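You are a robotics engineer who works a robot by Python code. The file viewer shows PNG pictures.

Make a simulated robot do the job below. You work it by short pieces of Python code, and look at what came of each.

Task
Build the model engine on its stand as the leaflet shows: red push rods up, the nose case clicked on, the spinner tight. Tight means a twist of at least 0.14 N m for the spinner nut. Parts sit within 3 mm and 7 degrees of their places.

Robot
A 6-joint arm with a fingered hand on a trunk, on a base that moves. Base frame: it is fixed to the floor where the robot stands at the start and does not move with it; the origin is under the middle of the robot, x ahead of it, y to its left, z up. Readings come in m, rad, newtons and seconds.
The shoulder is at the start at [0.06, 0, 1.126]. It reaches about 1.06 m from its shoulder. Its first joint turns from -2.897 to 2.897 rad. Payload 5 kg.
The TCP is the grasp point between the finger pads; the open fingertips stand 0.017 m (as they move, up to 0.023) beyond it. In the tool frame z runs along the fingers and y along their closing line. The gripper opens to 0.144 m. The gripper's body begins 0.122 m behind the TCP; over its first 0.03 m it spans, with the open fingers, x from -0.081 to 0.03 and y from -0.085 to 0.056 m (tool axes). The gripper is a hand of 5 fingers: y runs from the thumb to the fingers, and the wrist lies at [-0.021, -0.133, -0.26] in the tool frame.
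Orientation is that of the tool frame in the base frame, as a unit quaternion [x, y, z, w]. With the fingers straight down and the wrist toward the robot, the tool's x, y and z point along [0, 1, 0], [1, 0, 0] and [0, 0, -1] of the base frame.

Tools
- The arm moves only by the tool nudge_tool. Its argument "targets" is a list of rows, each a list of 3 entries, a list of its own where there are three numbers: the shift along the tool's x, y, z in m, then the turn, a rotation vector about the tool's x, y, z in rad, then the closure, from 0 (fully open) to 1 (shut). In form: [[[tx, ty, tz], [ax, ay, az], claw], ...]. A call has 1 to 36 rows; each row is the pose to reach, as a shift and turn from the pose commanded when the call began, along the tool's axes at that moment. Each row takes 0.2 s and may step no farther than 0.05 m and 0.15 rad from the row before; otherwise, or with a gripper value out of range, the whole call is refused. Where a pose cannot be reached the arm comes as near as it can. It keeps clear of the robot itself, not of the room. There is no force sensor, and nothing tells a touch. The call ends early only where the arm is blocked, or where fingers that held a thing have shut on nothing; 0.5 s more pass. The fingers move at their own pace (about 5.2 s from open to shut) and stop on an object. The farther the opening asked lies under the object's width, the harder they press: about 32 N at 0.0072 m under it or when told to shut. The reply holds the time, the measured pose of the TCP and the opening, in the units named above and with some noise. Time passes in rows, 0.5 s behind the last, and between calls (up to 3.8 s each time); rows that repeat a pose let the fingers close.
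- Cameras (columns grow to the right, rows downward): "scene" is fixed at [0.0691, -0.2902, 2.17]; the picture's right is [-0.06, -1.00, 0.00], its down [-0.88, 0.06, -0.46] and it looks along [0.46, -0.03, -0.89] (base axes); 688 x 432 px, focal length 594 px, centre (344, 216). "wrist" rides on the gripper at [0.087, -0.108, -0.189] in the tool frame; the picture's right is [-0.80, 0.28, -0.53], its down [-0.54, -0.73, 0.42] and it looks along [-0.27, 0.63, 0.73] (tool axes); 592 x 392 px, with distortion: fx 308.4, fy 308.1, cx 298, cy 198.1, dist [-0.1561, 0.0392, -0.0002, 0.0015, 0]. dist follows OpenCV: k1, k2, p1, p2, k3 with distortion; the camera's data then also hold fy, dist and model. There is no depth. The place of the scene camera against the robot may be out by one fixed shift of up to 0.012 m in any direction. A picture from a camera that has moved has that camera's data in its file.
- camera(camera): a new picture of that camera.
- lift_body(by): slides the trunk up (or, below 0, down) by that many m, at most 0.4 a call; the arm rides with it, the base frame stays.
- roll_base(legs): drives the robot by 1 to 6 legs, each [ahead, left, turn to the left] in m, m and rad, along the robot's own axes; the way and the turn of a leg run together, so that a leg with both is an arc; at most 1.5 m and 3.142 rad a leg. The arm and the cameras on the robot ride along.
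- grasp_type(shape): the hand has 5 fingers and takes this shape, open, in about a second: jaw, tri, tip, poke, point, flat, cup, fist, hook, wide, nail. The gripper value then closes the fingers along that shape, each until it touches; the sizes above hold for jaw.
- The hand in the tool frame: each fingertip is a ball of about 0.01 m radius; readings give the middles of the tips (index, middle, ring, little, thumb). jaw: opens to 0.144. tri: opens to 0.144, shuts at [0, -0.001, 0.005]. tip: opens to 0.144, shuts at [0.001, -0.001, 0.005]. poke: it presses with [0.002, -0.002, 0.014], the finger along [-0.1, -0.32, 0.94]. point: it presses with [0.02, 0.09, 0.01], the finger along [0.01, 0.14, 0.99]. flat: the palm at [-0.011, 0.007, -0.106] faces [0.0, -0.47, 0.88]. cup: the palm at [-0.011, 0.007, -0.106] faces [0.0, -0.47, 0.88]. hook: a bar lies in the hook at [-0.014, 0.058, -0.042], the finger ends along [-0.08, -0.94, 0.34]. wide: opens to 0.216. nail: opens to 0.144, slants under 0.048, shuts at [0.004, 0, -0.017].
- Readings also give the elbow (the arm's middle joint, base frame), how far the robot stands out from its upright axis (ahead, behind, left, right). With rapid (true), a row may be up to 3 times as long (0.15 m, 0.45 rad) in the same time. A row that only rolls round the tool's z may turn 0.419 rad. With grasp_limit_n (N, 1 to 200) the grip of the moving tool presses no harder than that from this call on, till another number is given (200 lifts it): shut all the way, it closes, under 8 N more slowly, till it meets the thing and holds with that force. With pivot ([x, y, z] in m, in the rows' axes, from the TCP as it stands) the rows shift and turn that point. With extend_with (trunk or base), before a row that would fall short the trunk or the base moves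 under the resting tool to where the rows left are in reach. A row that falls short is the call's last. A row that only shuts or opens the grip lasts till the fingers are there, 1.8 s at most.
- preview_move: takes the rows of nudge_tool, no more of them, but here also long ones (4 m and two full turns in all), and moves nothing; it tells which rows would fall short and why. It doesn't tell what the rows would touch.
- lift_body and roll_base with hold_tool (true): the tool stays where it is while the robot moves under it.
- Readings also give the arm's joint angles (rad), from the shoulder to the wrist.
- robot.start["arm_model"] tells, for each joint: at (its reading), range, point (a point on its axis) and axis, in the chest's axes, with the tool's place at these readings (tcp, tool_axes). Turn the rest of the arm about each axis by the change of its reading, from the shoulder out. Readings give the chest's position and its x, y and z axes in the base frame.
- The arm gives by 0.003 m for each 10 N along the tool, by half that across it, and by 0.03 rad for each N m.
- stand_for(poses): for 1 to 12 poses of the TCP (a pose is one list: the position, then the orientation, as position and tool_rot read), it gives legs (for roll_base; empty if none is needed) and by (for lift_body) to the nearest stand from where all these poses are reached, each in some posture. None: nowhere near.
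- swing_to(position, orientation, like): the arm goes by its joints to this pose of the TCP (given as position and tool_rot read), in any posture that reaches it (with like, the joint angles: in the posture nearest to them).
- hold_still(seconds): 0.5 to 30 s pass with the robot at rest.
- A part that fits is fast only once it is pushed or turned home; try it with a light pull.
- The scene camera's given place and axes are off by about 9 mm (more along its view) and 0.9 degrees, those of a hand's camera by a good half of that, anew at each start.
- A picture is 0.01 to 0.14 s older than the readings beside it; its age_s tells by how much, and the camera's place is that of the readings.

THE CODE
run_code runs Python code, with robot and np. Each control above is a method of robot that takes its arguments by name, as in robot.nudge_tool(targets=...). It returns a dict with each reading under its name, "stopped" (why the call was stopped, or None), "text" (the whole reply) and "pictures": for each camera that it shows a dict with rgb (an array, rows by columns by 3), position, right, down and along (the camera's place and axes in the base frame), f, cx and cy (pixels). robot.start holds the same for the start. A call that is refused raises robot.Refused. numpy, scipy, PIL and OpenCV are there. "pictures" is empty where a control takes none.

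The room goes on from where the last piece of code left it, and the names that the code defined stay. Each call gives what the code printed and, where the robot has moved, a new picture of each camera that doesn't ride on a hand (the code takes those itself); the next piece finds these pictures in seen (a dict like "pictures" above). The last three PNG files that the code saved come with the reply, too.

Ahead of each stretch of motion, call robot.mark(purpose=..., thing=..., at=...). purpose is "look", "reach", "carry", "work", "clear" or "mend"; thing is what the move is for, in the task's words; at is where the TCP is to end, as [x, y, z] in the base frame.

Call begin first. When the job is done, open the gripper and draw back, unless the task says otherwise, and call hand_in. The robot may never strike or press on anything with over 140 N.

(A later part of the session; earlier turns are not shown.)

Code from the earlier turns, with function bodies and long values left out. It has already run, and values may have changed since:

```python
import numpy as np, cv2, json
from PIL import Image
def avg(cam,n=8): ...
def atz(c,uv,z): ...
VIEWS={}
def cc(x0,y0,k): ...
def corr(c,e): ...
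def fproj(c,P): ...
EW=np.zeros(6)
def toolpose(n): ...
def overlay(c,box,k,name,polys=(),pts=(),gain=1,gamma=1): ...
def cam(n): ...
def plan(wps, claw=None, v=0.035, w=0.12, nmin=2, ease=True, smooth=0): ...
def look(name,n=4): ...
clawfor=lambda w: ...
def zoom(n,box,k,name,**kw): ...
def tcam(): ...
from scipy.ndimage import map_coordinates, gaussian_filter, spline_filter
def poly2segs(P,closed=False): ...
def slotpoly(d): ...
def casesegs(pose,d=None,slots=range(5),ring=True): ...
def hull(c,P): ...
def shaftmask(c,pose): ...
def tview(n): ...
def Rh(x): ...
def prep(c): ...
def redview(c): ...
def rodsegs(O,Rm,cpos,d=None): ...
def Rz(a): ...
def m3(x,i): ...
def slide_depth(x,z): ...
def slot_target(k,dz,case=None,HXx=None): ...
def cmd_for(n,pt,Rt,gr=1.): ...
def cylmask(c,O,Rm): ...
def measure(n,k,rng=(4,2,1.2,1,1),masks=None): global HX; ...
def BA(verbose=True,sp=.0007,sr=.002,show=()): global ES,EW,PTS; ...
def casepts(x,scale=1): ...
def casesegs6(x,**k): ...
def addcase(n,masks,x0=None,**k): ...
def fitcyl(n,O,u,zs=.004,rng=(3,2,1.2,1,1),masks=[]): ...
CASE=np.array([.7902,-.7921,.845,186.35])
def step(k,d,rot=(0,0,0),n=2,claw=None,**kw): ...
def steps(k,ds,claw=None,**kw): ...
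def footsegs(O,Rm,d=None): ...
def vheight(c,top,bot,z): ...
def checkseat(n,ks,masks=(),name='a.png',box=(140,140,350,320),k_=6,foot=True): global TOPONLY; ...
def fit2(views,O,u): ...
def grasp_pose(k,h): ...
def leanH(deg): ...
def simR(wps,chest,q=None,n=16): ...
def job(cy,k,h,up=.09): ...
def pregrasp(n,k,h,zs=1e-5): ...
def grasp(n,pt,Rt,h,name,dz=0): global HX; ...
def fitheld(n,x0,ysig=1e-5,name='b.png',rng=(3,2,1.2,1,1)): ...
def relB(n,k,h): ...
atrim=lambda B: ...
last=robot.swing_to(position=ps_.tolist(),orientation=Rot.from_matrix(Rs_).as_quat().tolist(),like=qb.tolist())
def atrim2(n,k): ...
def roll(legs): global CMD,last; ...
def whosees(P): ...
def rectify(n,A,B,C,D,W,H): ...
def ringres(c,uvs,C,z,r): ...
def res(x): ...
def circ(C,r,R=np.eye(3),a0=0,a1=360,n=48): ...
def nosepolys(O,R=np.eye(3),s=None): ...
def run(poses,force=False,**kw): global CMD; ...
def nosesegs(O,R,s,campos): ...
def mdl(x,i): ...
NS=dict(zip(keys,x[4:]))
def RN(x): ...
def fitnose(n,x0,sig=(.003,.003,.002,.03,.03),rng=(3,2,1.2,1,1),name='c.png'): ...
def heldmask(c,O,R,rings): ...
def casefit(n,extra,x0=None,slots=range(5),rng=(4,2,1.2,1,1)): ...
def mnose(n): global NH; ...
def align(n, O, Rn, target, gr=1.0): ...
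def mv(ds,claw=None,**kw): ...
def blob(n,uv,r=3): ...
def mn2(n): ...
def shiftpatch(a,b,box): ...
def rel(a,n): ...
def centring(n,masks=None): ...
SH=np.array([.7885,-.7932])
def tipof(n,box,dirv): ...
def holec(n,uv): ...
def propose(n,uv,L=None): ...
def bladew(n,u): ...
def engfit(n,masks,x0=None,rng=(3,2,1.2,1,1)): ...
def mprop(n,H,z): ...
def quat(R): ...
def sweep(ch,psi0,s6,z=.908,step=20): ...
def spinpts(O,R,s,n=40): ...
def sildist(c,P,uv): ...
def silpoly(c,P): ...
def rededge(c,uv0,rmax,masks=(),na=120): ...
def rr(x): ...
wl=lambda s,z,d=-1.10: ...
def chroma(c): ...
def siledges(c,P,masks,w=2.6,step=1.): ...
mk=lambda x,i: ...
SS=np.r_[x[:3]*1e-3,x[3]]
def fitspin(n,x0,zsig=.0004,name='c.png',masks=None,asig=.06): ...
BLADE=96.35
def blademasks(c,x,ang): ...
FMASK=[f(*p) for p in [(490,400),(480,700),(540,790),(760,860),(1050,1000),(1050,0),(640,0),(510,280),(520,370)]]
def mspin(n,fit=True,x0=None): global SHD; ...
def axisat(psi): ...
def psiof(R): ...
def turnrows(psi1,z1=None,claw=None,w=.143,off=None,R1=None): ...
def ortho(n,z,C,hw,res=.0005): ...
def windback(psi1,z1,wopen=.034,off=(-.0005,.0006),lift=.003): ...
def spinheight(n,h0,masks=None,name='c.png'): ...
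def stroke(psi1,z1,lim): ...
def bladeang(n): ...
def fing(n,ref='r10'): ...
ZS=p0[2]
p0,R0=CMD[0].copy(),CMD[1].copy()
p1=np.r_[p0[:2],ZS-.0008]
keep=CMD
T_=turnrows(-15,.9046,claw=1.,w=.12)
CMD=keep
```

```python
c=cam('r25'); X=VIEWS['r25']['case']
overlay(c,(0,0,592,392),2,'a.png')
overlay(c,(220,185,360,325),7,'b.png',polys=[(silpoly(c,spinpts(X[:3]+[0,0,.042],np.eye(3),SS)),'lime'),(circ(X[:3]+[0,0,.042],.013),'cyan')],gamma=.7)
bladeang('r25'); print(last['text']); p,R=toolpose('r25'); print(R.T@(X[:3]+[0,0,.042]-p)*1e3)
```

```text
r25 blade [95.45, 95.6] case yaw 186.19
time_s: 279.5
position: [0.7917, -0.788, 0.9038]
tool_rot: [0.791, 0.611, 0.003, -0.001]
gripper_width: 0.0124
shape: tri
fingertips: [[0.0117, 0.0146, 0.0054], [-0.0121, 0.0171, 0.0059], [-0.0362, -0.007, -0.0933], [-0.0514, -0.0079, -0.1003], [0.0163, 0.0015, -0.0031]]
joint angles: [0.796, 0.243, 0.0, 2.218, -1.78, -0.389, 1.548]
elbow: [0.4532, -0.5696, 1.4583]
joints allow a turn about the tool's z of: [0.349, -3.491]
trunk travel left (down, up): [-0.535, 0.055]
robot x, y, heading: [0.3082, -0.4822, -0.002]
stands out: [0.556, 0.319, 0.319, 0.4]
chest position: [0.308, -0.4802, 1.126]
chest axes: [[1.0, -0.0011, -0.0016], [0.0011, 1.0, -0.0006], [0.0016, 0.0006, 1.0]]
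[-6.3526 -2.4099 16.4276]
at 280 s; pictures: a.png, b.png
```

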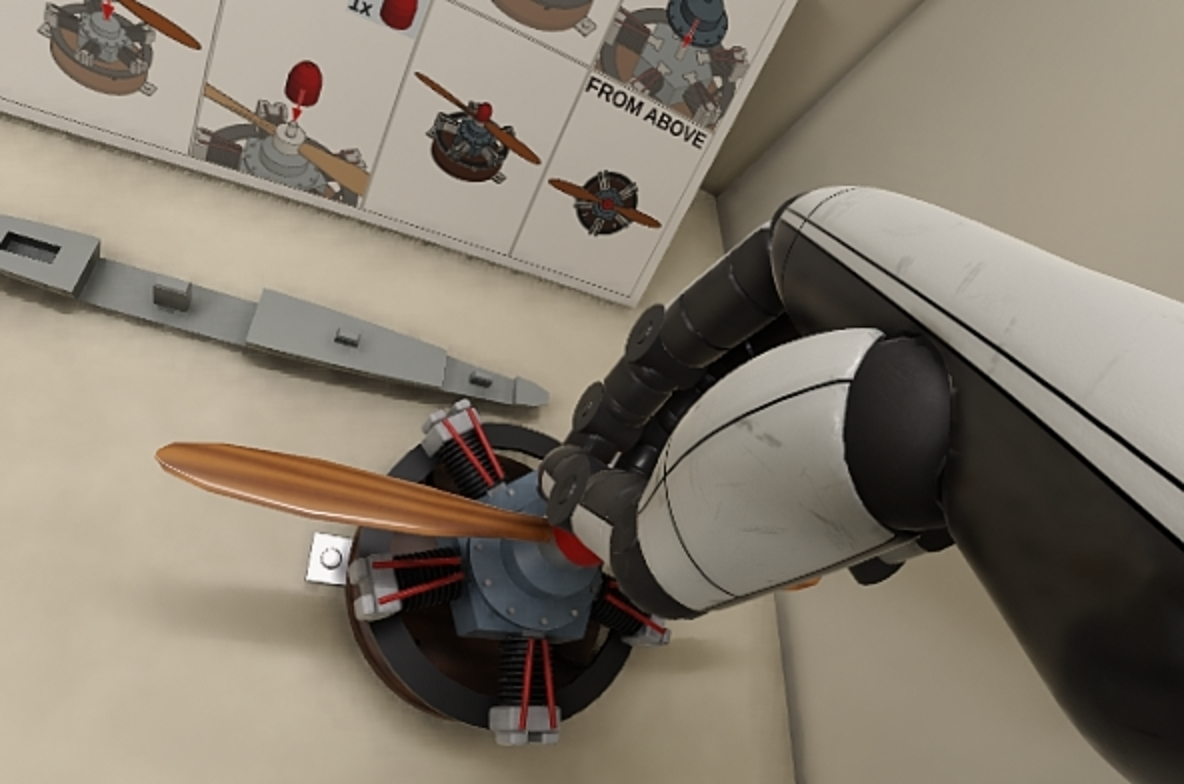

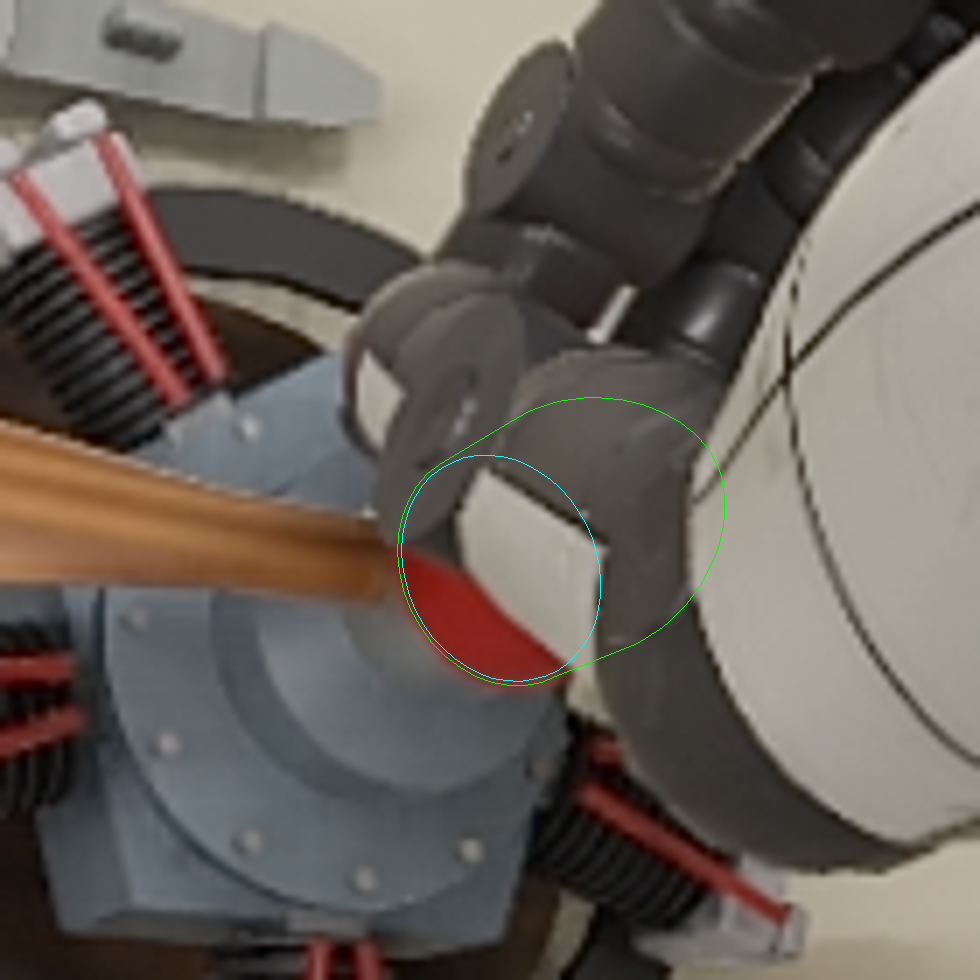

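```python
robot.mark(purpose='mend',thing='spinner',at=[float(v) for v in CMD[0]])
run([(CMD[0],CMD[1],clawfor(.036))]); look('r26'); 
c=cam('r26'); overlay(c,(0,0,592,392),2,'a.png')
try: spinheight('r26',42.); bladeang('r26')
except Exception as e: print(e)
```

```text
rows 1 end q [ 0.81  0.25  2.22 -1.78 -0.39  1.54] min|q6| 0.39 margin 0.35 err 0.0001 maxstep 0.01
t 281.0 stopped None cmd [ 0.7876 -0.7921  0.9046] meas-cmd mm [ 0.2 -0.7 -0.3] rot mrad [-2.8  0.4 -2. ] width 0.0371 chest [0.3075, -0.482, 1.1259]
r26 camTCP-cmd mm [ 0.1 -0.8 -1.5] rot [-0.   0.4 -0.3] tips [[13.1, 28.3, 4.9], [-12.4, 28.3, 5.1], [-0.1, -29.6, 5.0]]
n 261 med px 0.18
case [  0.7884  -0.7915   0.8442 186.4182] [0.04 0.07 0.14]
r26 spinner height 41.86 side -0.49 tcp-case [-0.65 -1.41 58.86] axis in tool [ 1.54  0.27 17.  ] true yaw lag mrad -1.5
r26 blade [95.5, 95.6] case yaw 186.42
at 281 s; pictures: scene, a.png, c.png
```

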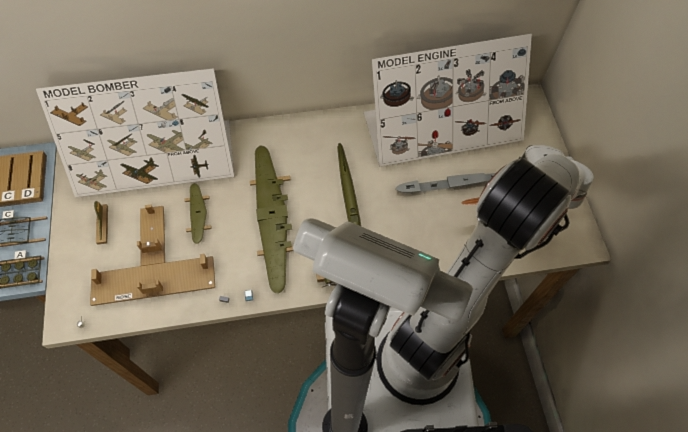

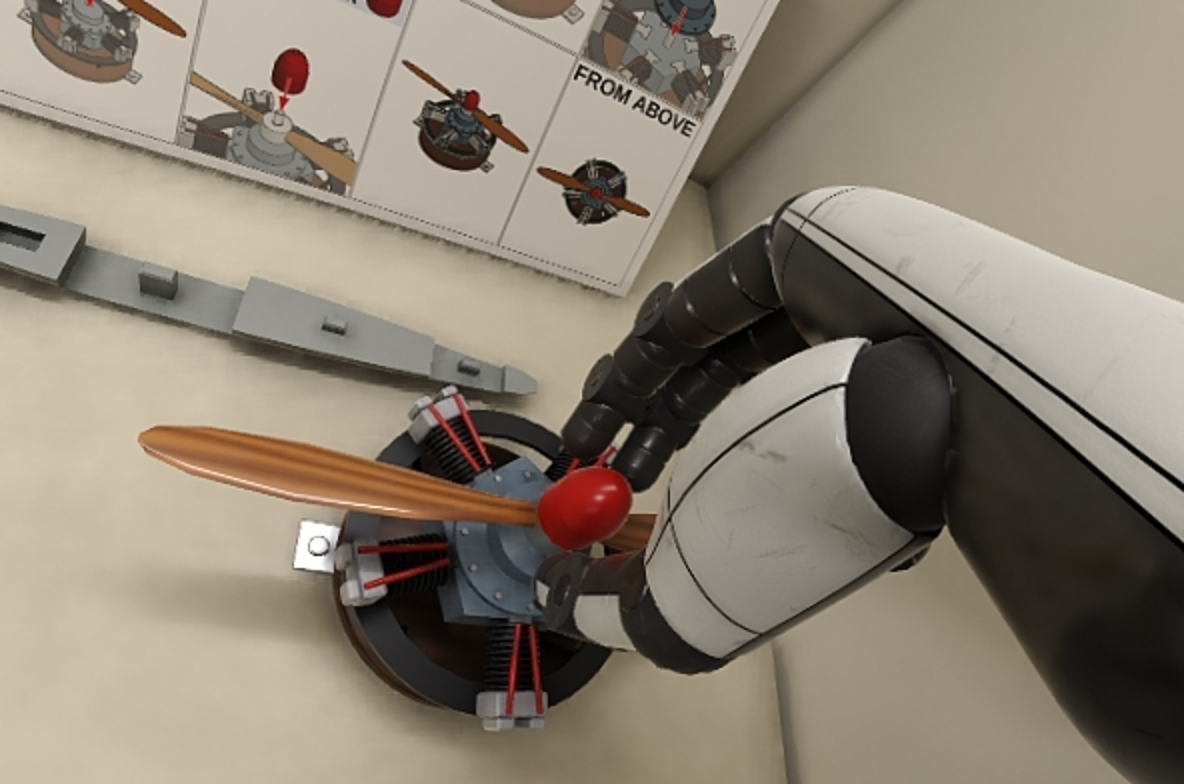

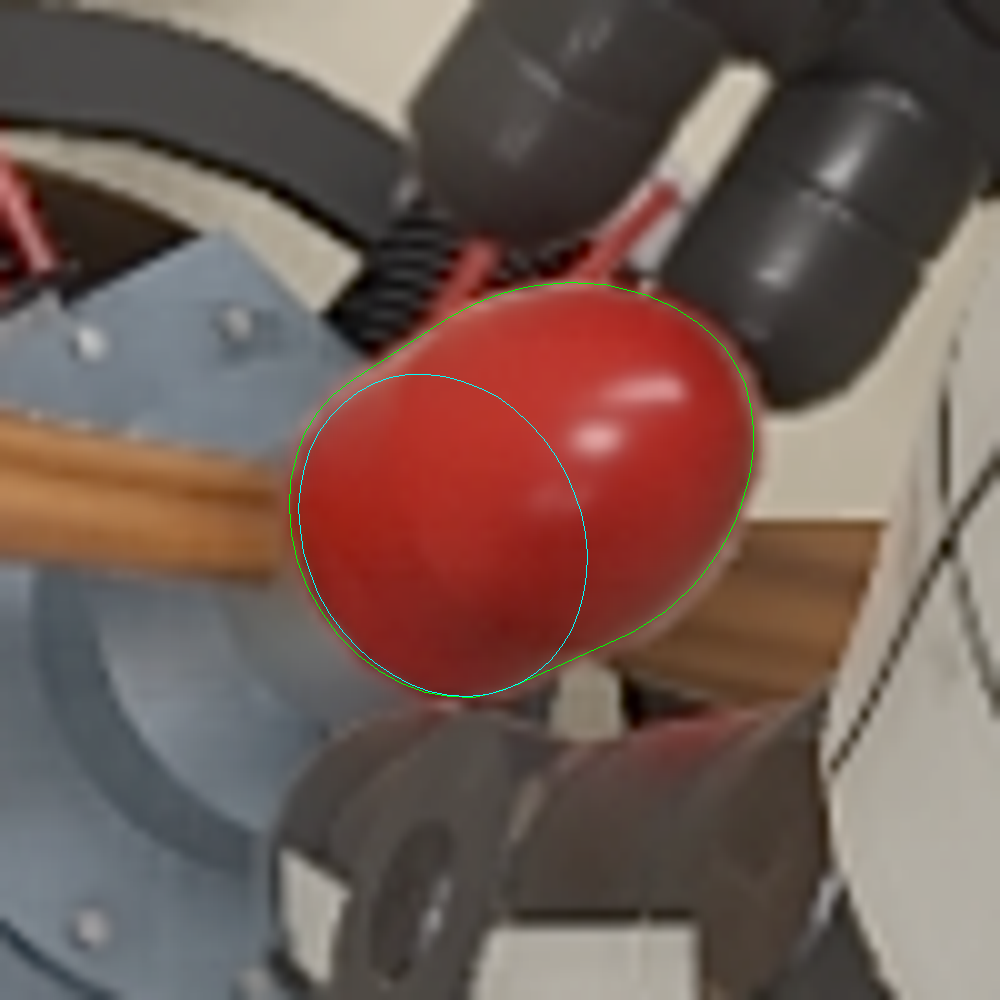

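```python
look('r26',24); engfit('r26',[FMASK]+blademasks(cam('r26'),np.r_[SH,CASE[2:]],BLADE))
def unwrap(n,h0):
    c=corr(VIEWS[n],EW); X=VIEWS[n]['case']; d=c['position']-X[:3]; a0=np.degrees(np.arctan2(d[1],d[0])); a=np.radians(np.round(a0/5)*5+np.arange(-100,100,.5)); hs=np.arange(36,0,-.15)*1e-3
    r=SS[0]*np.clip(1-np.clip((hs-SS[1])/SS[2],0,1)**2,0,1)**SS[3]; P=X[:3]+np.stack([r[:,None]*np.cos(a),r[:,None]*np.sin(a),h0*1e-3+hs[:,None]+0*a],-1)
    uv=fproj(c,P.reshape(-1,3)); g=c['rgb'].astype(float)@[.299,.587,.114]; hp=gaussian_filter(g,.6)-gaussian_filter(g,2.)
    return np.clip(128+map_coordinates(hp,[uv[:,1],uv[:,0]],order=3).reshape(P.shape[:2])*50,0,255).astype(np.uint8)
L_=[('r14',44.3),('r16',43.45),('r18',42.8),('r20',42.25),('r22',41.9),('r26',41.9),('r19',43.2),('r21',42.9),('r23',42)]
ims=[unwrap(*a) for a in L_]; Image.fromarray(np.vstack([np.hstack(ims[i:i+3]) for i in(0,3,6)])).resize((1500,900)).save('a.png')
```

```text
r26 camTCP-cmd mm [ 0.1 -0.8 -1.5] rot [-0.   0.4 -0.3] tips [[13.1, 28.3, 4.9], [-12.4, 28.3, 5.1], [-0.1, -29.6, 5.0]]
n 279 med px 0.18
case [  0.7884  -0.7915   0.8442 186.4944] [0.04 0.07 0.14]
at 281 s; pictures: a.png
```

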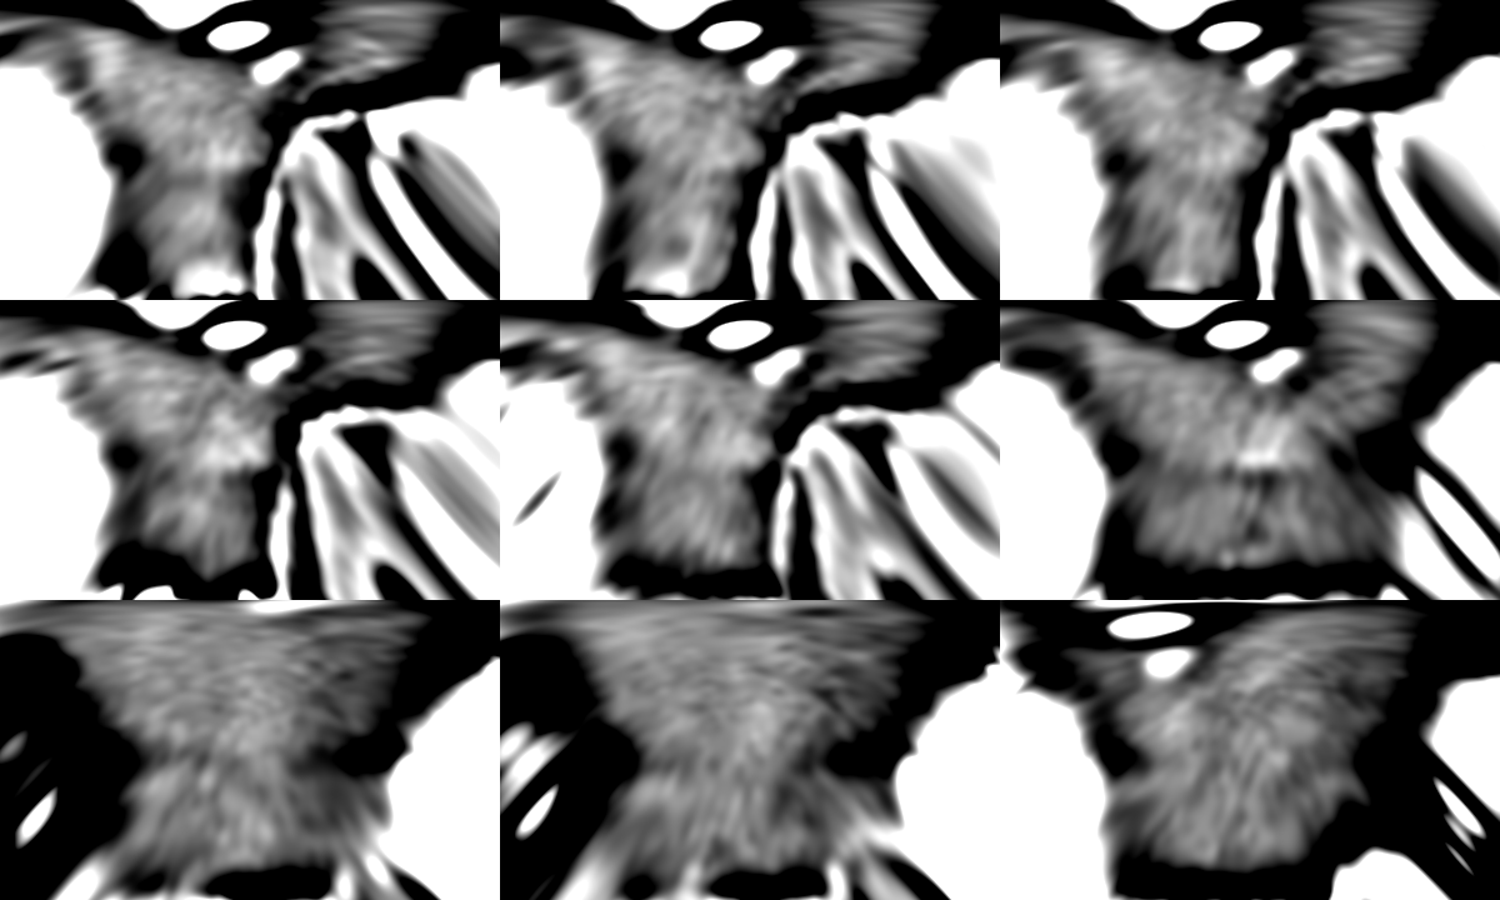

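```python
run(windback(36,.9020,off=(-.0003,0),lift=.001)); look('r27'); spinheight('r27',42.,name=None)
run([(CMD[0],CMD[1],1.)],grasp_limit_n=21); look('r28'); spinheight('r28',42.,name='b.png')
```

```text
rows 8 end q [ 0.9   0.48  1.86 -2.01 -1.12  1.37] min|q6| 0.38 margin 0.35 err 0.0001 maxstep 0.18
t 282.9 stopped None cmd [ 0.787  -0.7935  0.902 ] meas-cmd mm [-0.  -1.5  0.2] rot mrad [ 0.8 -7.2 -0. ] width 0.033 chest [0.3077, -0.4823, 1.1259]
r27 camTCP-cmd mm [ 0.6 -1.3 -1.2] rot [ 1.6 -4.8  0.2] tips [[12.8, 27.1, 5.9], [-12.7, 26.2, 4.7], [0.3, -28.2, 4.6]]
n 295 med px 0.18
case [  0.7881  -0.7936   0.8455 186.5885] [0.06 0.04 0.17]
r27 spinner height 41.79 side -0.29 tcp-case [-0.49 -1.13 55.27] axis in tool [ 0.65  1.   13.49] true yaw lag mrad -3.9
rows 1 end q [ 0.9   0.48  1.86 -2.01 -1.12  1.37] min|q6| 1.12 margin 0.71 err 0.0000 maxstep 0.01
t 284.4 stopped None cmd [ 0.787  -0.7935  0.902 ] meas-cmd mm [ 0.3  0.3 -0.1] rot mrad [ 4.4 -4.5 -2.7] width 0.0188 chest [0.3078, -0.4822, 1.1258]
r28 camTCP-cmd mm [ 0.6 -0.8 -1.7] rot [ 4.8 -4.6 -2.8] tips [[13.3, 19.6, 5.7], [-12.6, 19.2, 4.7], [0.2, -21.7, 3.8]]
n 295 med px 0.19
case [  0.7882  -0.7936   0.8453 186.3374] [0.06 0.04 0.18]
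r28 spinner height 41.80 side -0.25 tcp-case [-0.58 -0.73 55.06] axis in tool [ 0.24  0.82 13.27] true yaw lag mrad -2.6
at 284 s; pictures: scene, b.png
```

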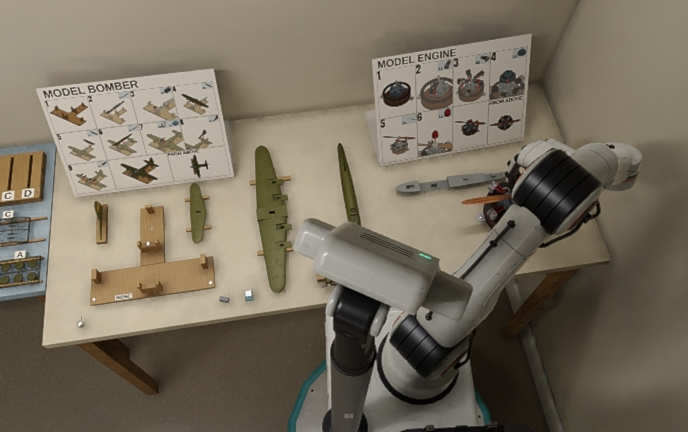

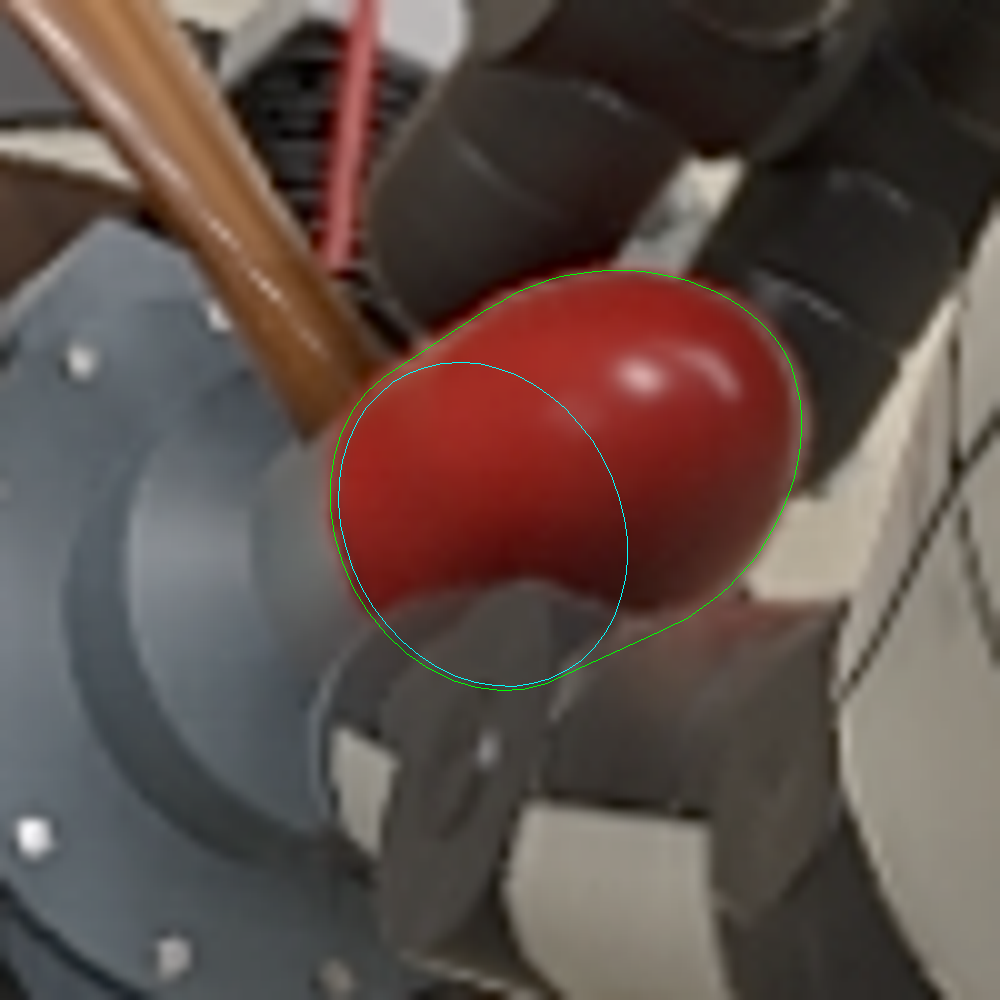

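```python
T_=turnrows(18,.9022,claw=1.,w=.08)
robot.mark(purpose='work',thing='spinner',at=[float(v) for v in T_[-1][0]])
run(T_); look('r29'); spinheight('r29',42.)
def bend(n,ref):
    c=tcam(); out=[]
    for nm,box,P_ in (('thumb',(272,274,298,292),[.008,-.036,-.02]),('index',(287,205,306,227),[.014,.024,-.01]),('middle',(313,222,330,238),[-.012,.024,-.01])):
        s=shiftpatch(ref,n,box); J=np.array([(fproj(c,np.array(P_)+d)-fproj(c,np.array(P_)))[0] for d in ([1e-3,0,0],[0,1e-3,0])]).T; out.append((nm,np.round(np.linalg.solve(J,s),2).tolist()))
    print(n,out,np.round(VIEWS[n]['tips'][[0,1,4]]*1e3,1).tolist())
for n in ('r10','r14','r18','r20','r22','r24','r29'): bend(n,'r28')
```

```text
offset mm [-0.3 -0. ]
rows 6 end q [ 0.9   0.39  2.01 -1.94 -0.88  1.42] min|q6| 0.88 margin 0.56 err 0.0001 maxstep 0.06
t 286.1 stopped None cmd [ 0.7873 -0.7931  0.9022] meas-cmd mm [-1.6  1.1 -0.6] rot mrad [ 4.9 -3.5  4. ] width 0.0173 chest [0.3073, -0.4818, 1.1259]
r29 camTCP-cmd mm [ 0.8  1.  -1.4] rot [ 5.  -6.1  5.1] tips [[12.8, 16.8, 6.6], [-13.1, 20.9, 4.9], [-4.5, -20.3, 3.8]]
n 269 med px 0.18
case [  0.7899  -0.793    0.8459 186.1305] [0.06 0.06 0.2 ]
r29 spinner height 41.27 side -0.24 tcp-case [-1.84  0.89 54.92] axis in tool [-1.46  1.36 13.66] true yaw lag mrad 8.9
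r10 [('thumb', [0.28, 0.35]), ('index', [0.08, 0.04]), ('middle', [-2.65, 9.61])] [[12.8, 18.4, 5.9], [-11.8, 20.2, 4.8], [0.0, -19.7, 4.6]]
r14 [('thumb', [0.8, -0.31]), ('index', [0.01, 0.46]), ('middle', [-3.41, 8.5])] [[12.6, 18.8, 4.9], [-12.8, 19.3, 4.9], [1.2, -21.3, 4.3]]
r18 [('thumb', [-0.18, -0.22]), ('index', [0.17, 0.45]), ('middle', [0.56, 0.2])] [[13.0, 18.1, 6.0], [-12.7, 19.8, 5.1], [-0.3, -21.1, 3.6]]
r20 [('thumb', [-0.96, -0.54]), ('index', [-0.32, 0.01]), ('middle', [-3.6, 8.02])] [[12.0, 17.3, 6.2], [-13.2, 19.5, 6.0], [-1.7, -21.6, 4.0]]
r22 [('thumb', [-1.32, 0.12]), ('index', [0.92, -1.69]), ('middle', [-2.83, 8.56])] [[14.2, 16.1, 5.9], [-11.2, 20.2, 4.6], [-1.3, -19.9, 4.7]]
r24 [('thumb', [-0.05, 0.29]), ('index', [0.17, -0.05]), ('middle', [1.22, -2.24])] [[13.5, 17.6, 5.9], [-11.9, 19.2, 4.5], [0.2, -20.1, 4.2]]
r29 [('thumb', [-3.34, 0.8]), ('index', [0.21, -1.21]), ('middle', [0.17, 0.5])] [[12.8, 16.8, 6.6], [-13.1, 20.9, 4.9], [-4.5, -20.3, 3.8]]
at 286 s; pictures: scene, c.png
```

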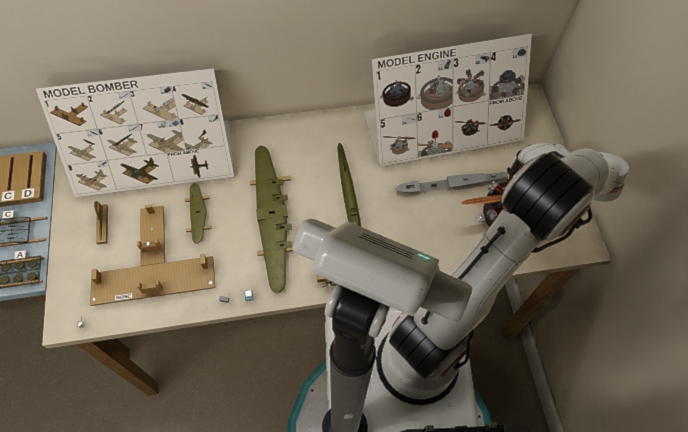

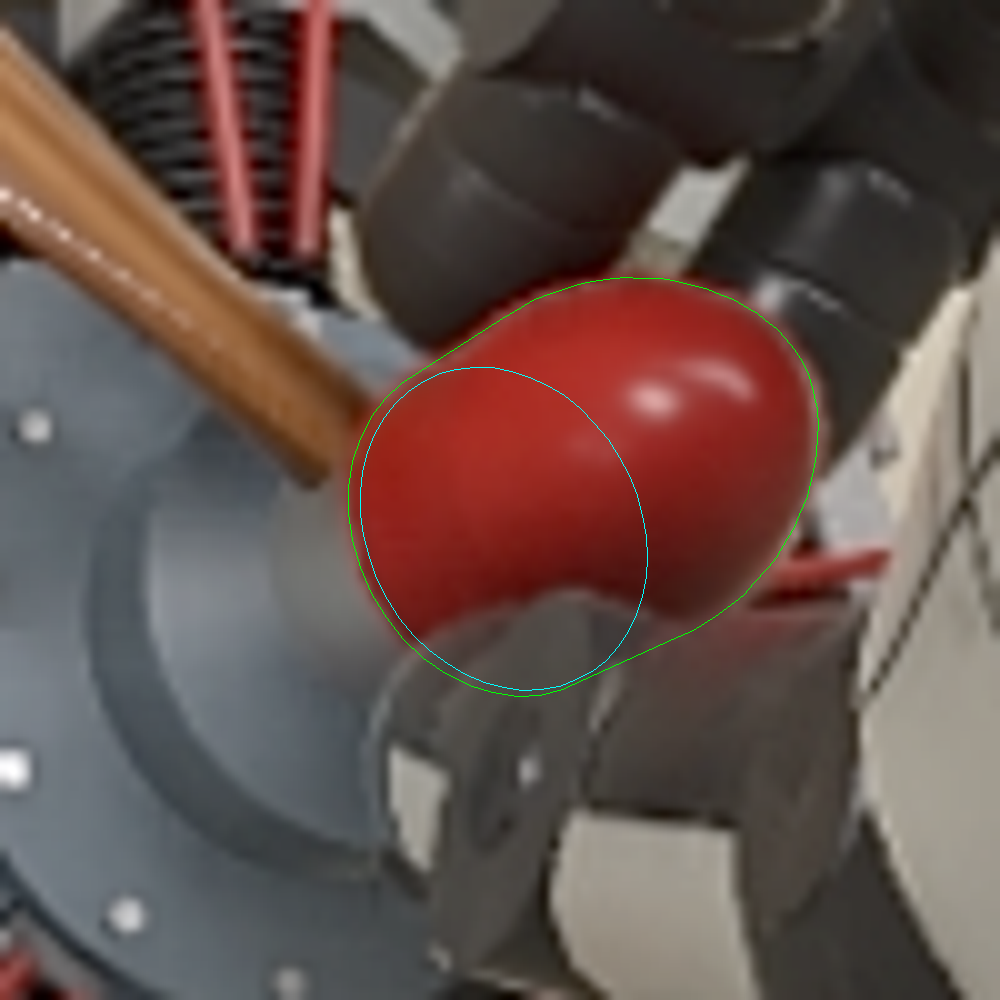

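```python
run(turnrows(13,.9022,claw=1.,w=.08)); look('r30'); spinheight('r30',42.); bend('r30','r28')
```

```text
offset mm [-0.3 -0. ]
rows 3 end q [ 0.89  0.37  2.04 -1.92 -0.8   1.44] min|q6| 0.80 margin 0.52 err 0.0001 maxstep 0.03
t 287.0 stopped None cmd [ 0.7874 -0.793   0.9022] meas-cmd mm [-1.9  1.4 -0.8] rot mrad [ 7.2 -0.6  8.5] width 0.0176 chest [0.3073, -0.4817, 1.1259]
r30 camTCP-cmd mm [-0.9  1.2 -2. ] rot [ 6.1 -1.1  8.1] tips [[12.8, 16.8, 6.6], [-13.1, 20.9, 4.9], [-4.4, -18.6, 3.3]]
n 275 med px 0.10
case [  0.7882  -0.7933   0.8453 186.0848] [0.05 0.06 0.18]
r30 spinner height 41.69 side -0.52 tcp-case [-1.66  1.49 54.9 ] axis in tool [-1.91  1.24 13.21] true yaw lag mrad 12.7
r30 [('thumb', [-3.63, 1.1]), ('index', [0.46, -1.45]), ('middle', [0.27, 0.49])] [[12.8, 16.8, 6.6], [-13.1, 20.9, 4.9], [-4.4, -18.6, 3.3]]
at 287 s; pictures: scene, c.png
```

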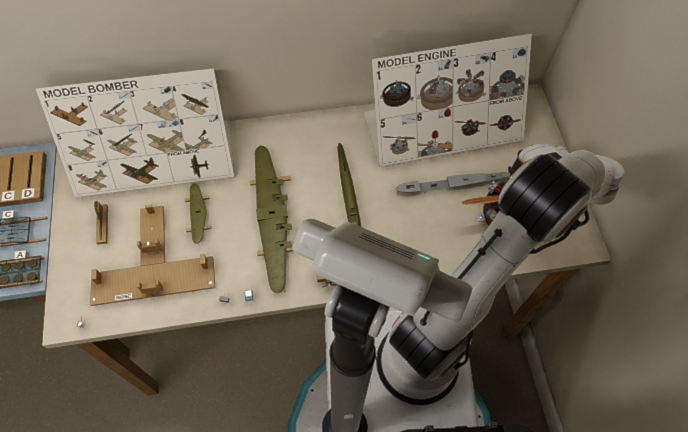

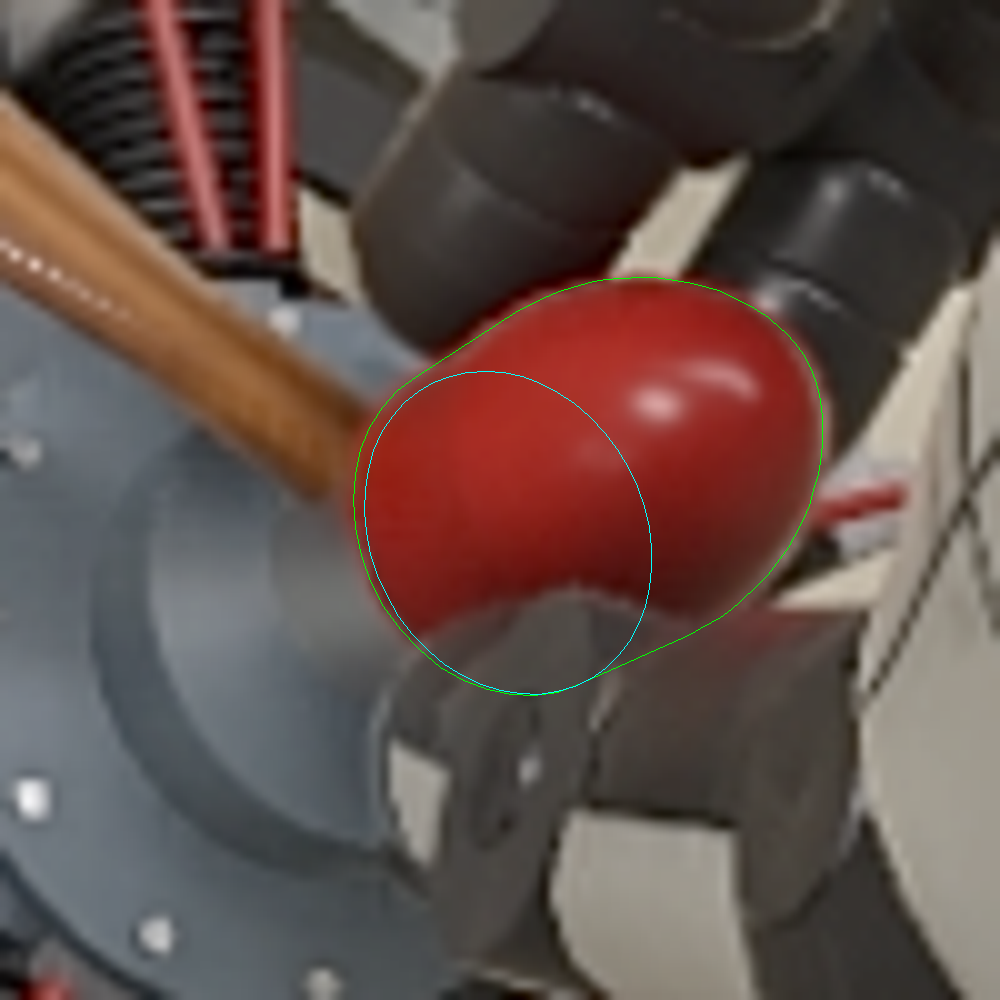

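```python
p0,R0=CMD[0].copy(),CMD[1].copy(); pe=[.70,-.56,1.03]
robot.mark(purpose='clear',thing='spinner',at=pe)
P=[(p0,R0,clawfor(.038))]+plan([(np.r_[p0[:2],.99],R0),(pe,25)],claw=clawfor(.06),v=.036,smooth=.8)
P=[(p,R,clawfor(.04) if 0<i<3 else c_) for i,(p,R,c_) in enumerate(P)]
run(P); c=look('z1'); VIEWS['S5']=avg('scene',8)
overlay(c,(0,0,592,392),2,'a.png')
zoom('S5',(450,150,590,250),8,'b.png',gamma=.8)
d=np.abs(VIEWS['S5']['rgb'].astype(int)-VIEWS['S']['rgb'].astype(int)).max(2); Image.fromarray(np.vstack([VIEWS['S']['rgb'],np.repeat(np.clip(d*4,0,255).astype(np.uint8)[...,None],3,2)])).resize((1032,1296)).save('c.png')
```

```text
rows 13 end q [ 0.61 -0.41  2.51 -2.1  -0.98  1.88] min|q6| 0.80 margin 0.05 err 0.0000 maxstep 0.10
t 291.5 stopped None cmd [ 0.7  -0.56  1.03] meas-cmd mm [ 1.9 -2.5 -1.1] rot mrad [-1.1 -1.7 -4.4] width 0.0598 chest [0.3064, -0.4819, 1.1247]
z1 camTCP-cmd mm [ 2.4 -1.1 -2.3] rot [-3.3 -4.  -2.3] tips [[11.0, 40.1, 5.7], [-12.5, 39.8, 5.9], [0.1, -41.8, 4.5]]
at 292 s; pictures: scene, a.png, b.png, c.png
```

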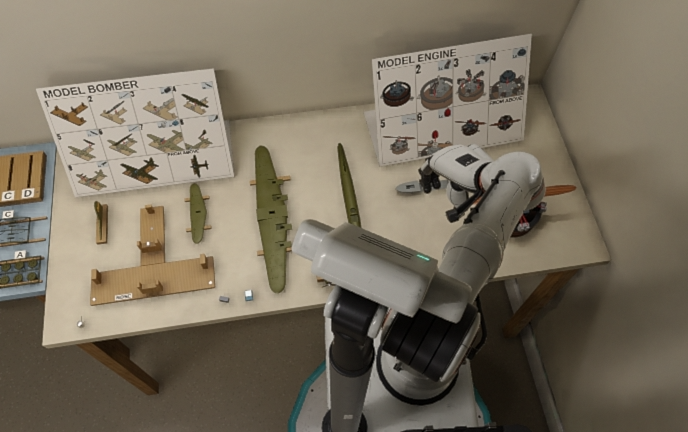

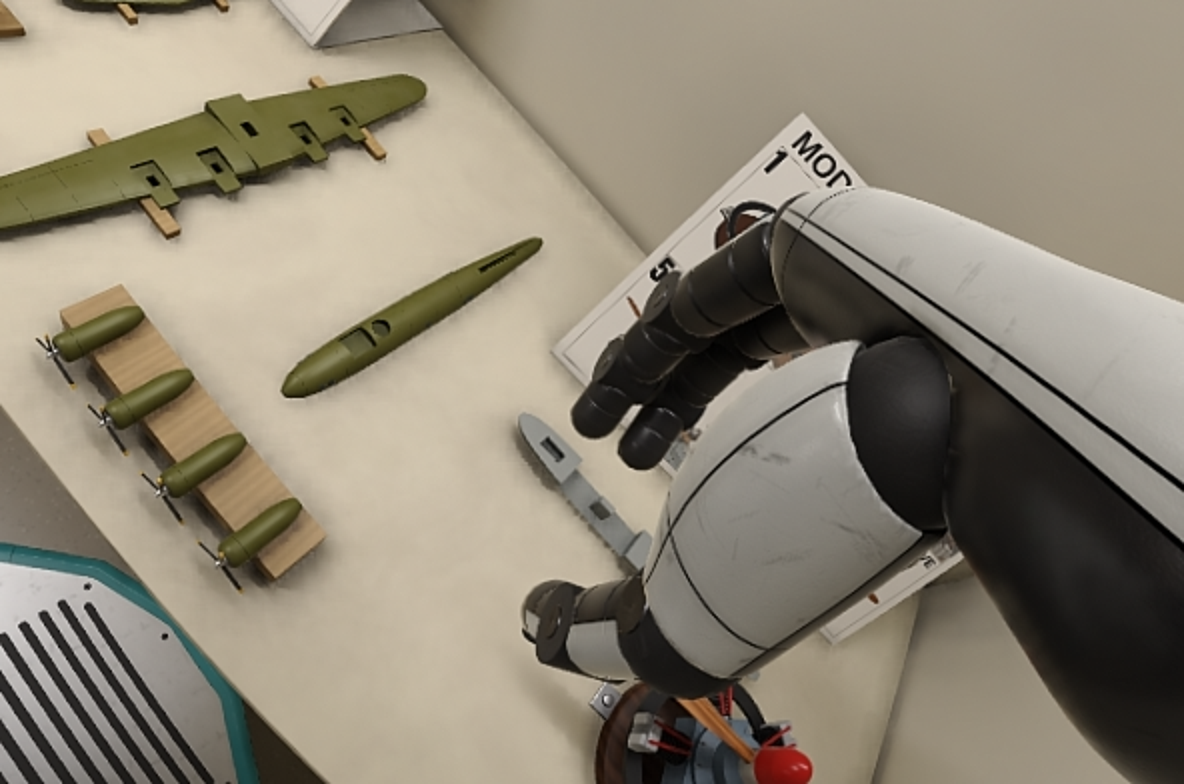

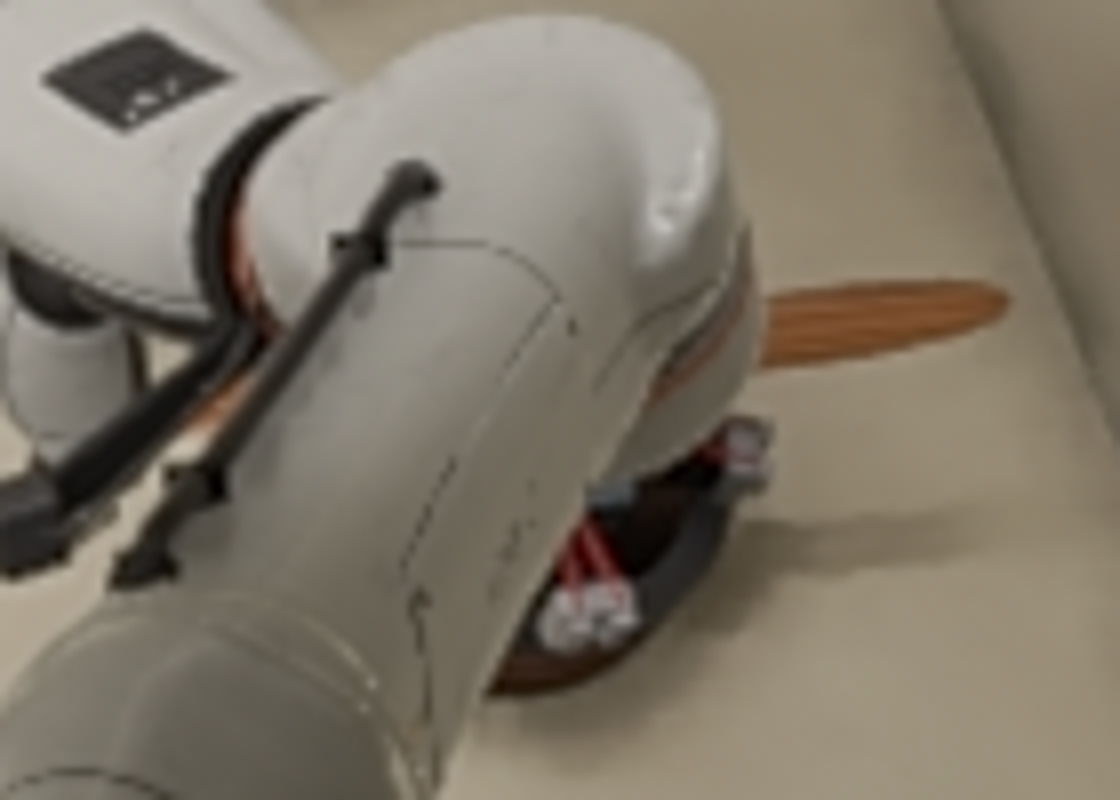

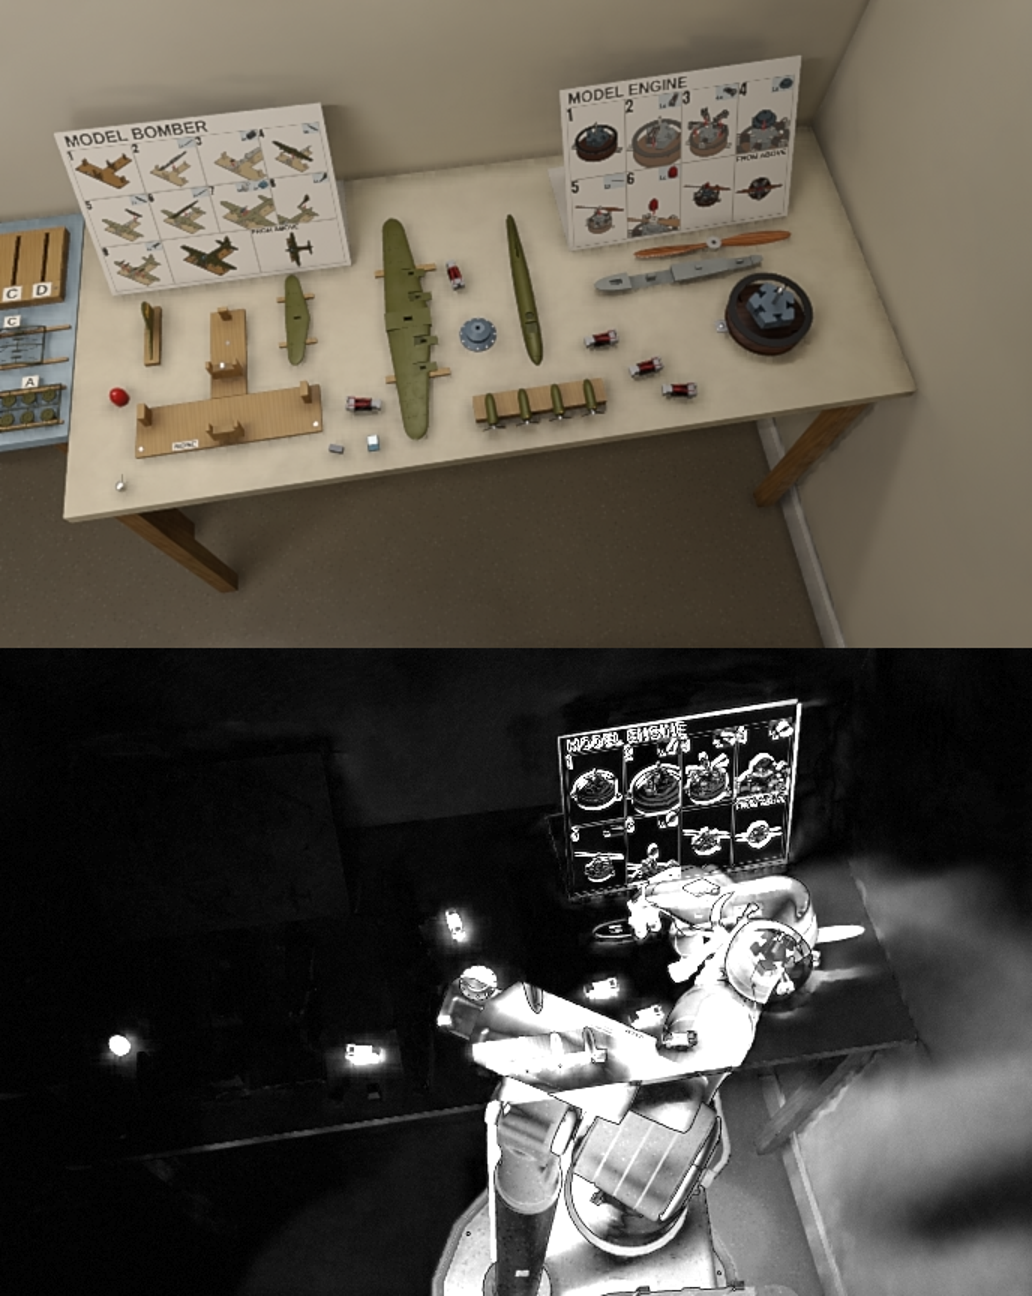

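```python
c=cam('z1'); X=np.r_[.789,-.7928,.845]
overlay(c,(285,320,425,392),8,'a.png',polys=[(silpoly(c,spinpts(X+[0,0,.042],np.eye(3),SS)),'lime')]+[(s,'yellow') for s in nosesegs(X,np.eye(3),NS,c['position'])[10:]],gamma=.8)
print(shiftpatch('S4','S5',(552,182,580,198)),shiftpatch('S4','S5',(517,222,532,234)),shiftpatch('S4','S5',(540,200,549,212)))
Image.fromarray(np.hstack([ortho(n,VIEWS[n]['case'][2],VIEWS[n]['case'],.1,.00028) for n in('r21','r30')])).save('b.png')
a=atz(cam('S'),cc(350,20,4)(736,68),1.047); b=atz(cam('S'),cc(350,20,4)(1607-880,56),1.047); print('leaflet corner moved',np.round((b-a)*1e3,1))
```

```text
[ 0.02 -0.07] [0.05 0.06] [0.03 0.01]
leaflet corner moved [10.4  3.8  0. ]
at 292 s; pictures: a.png, b.png
```

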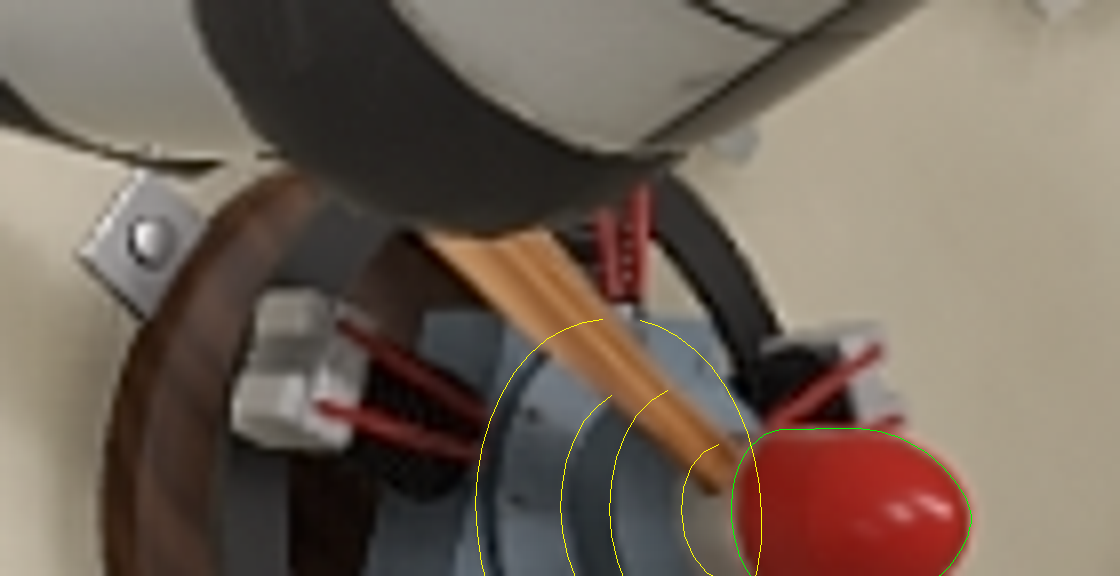

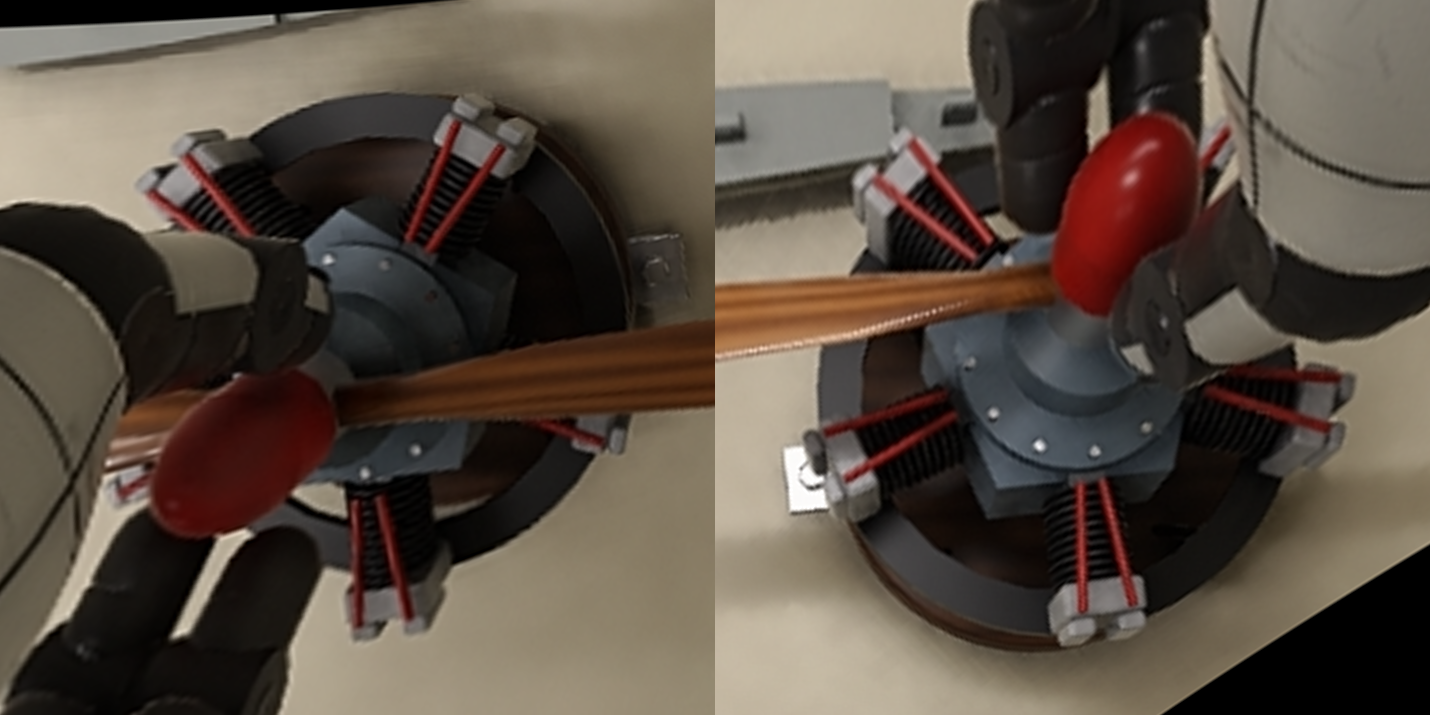

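Request:
hand_in()

```text
Handed in.
```

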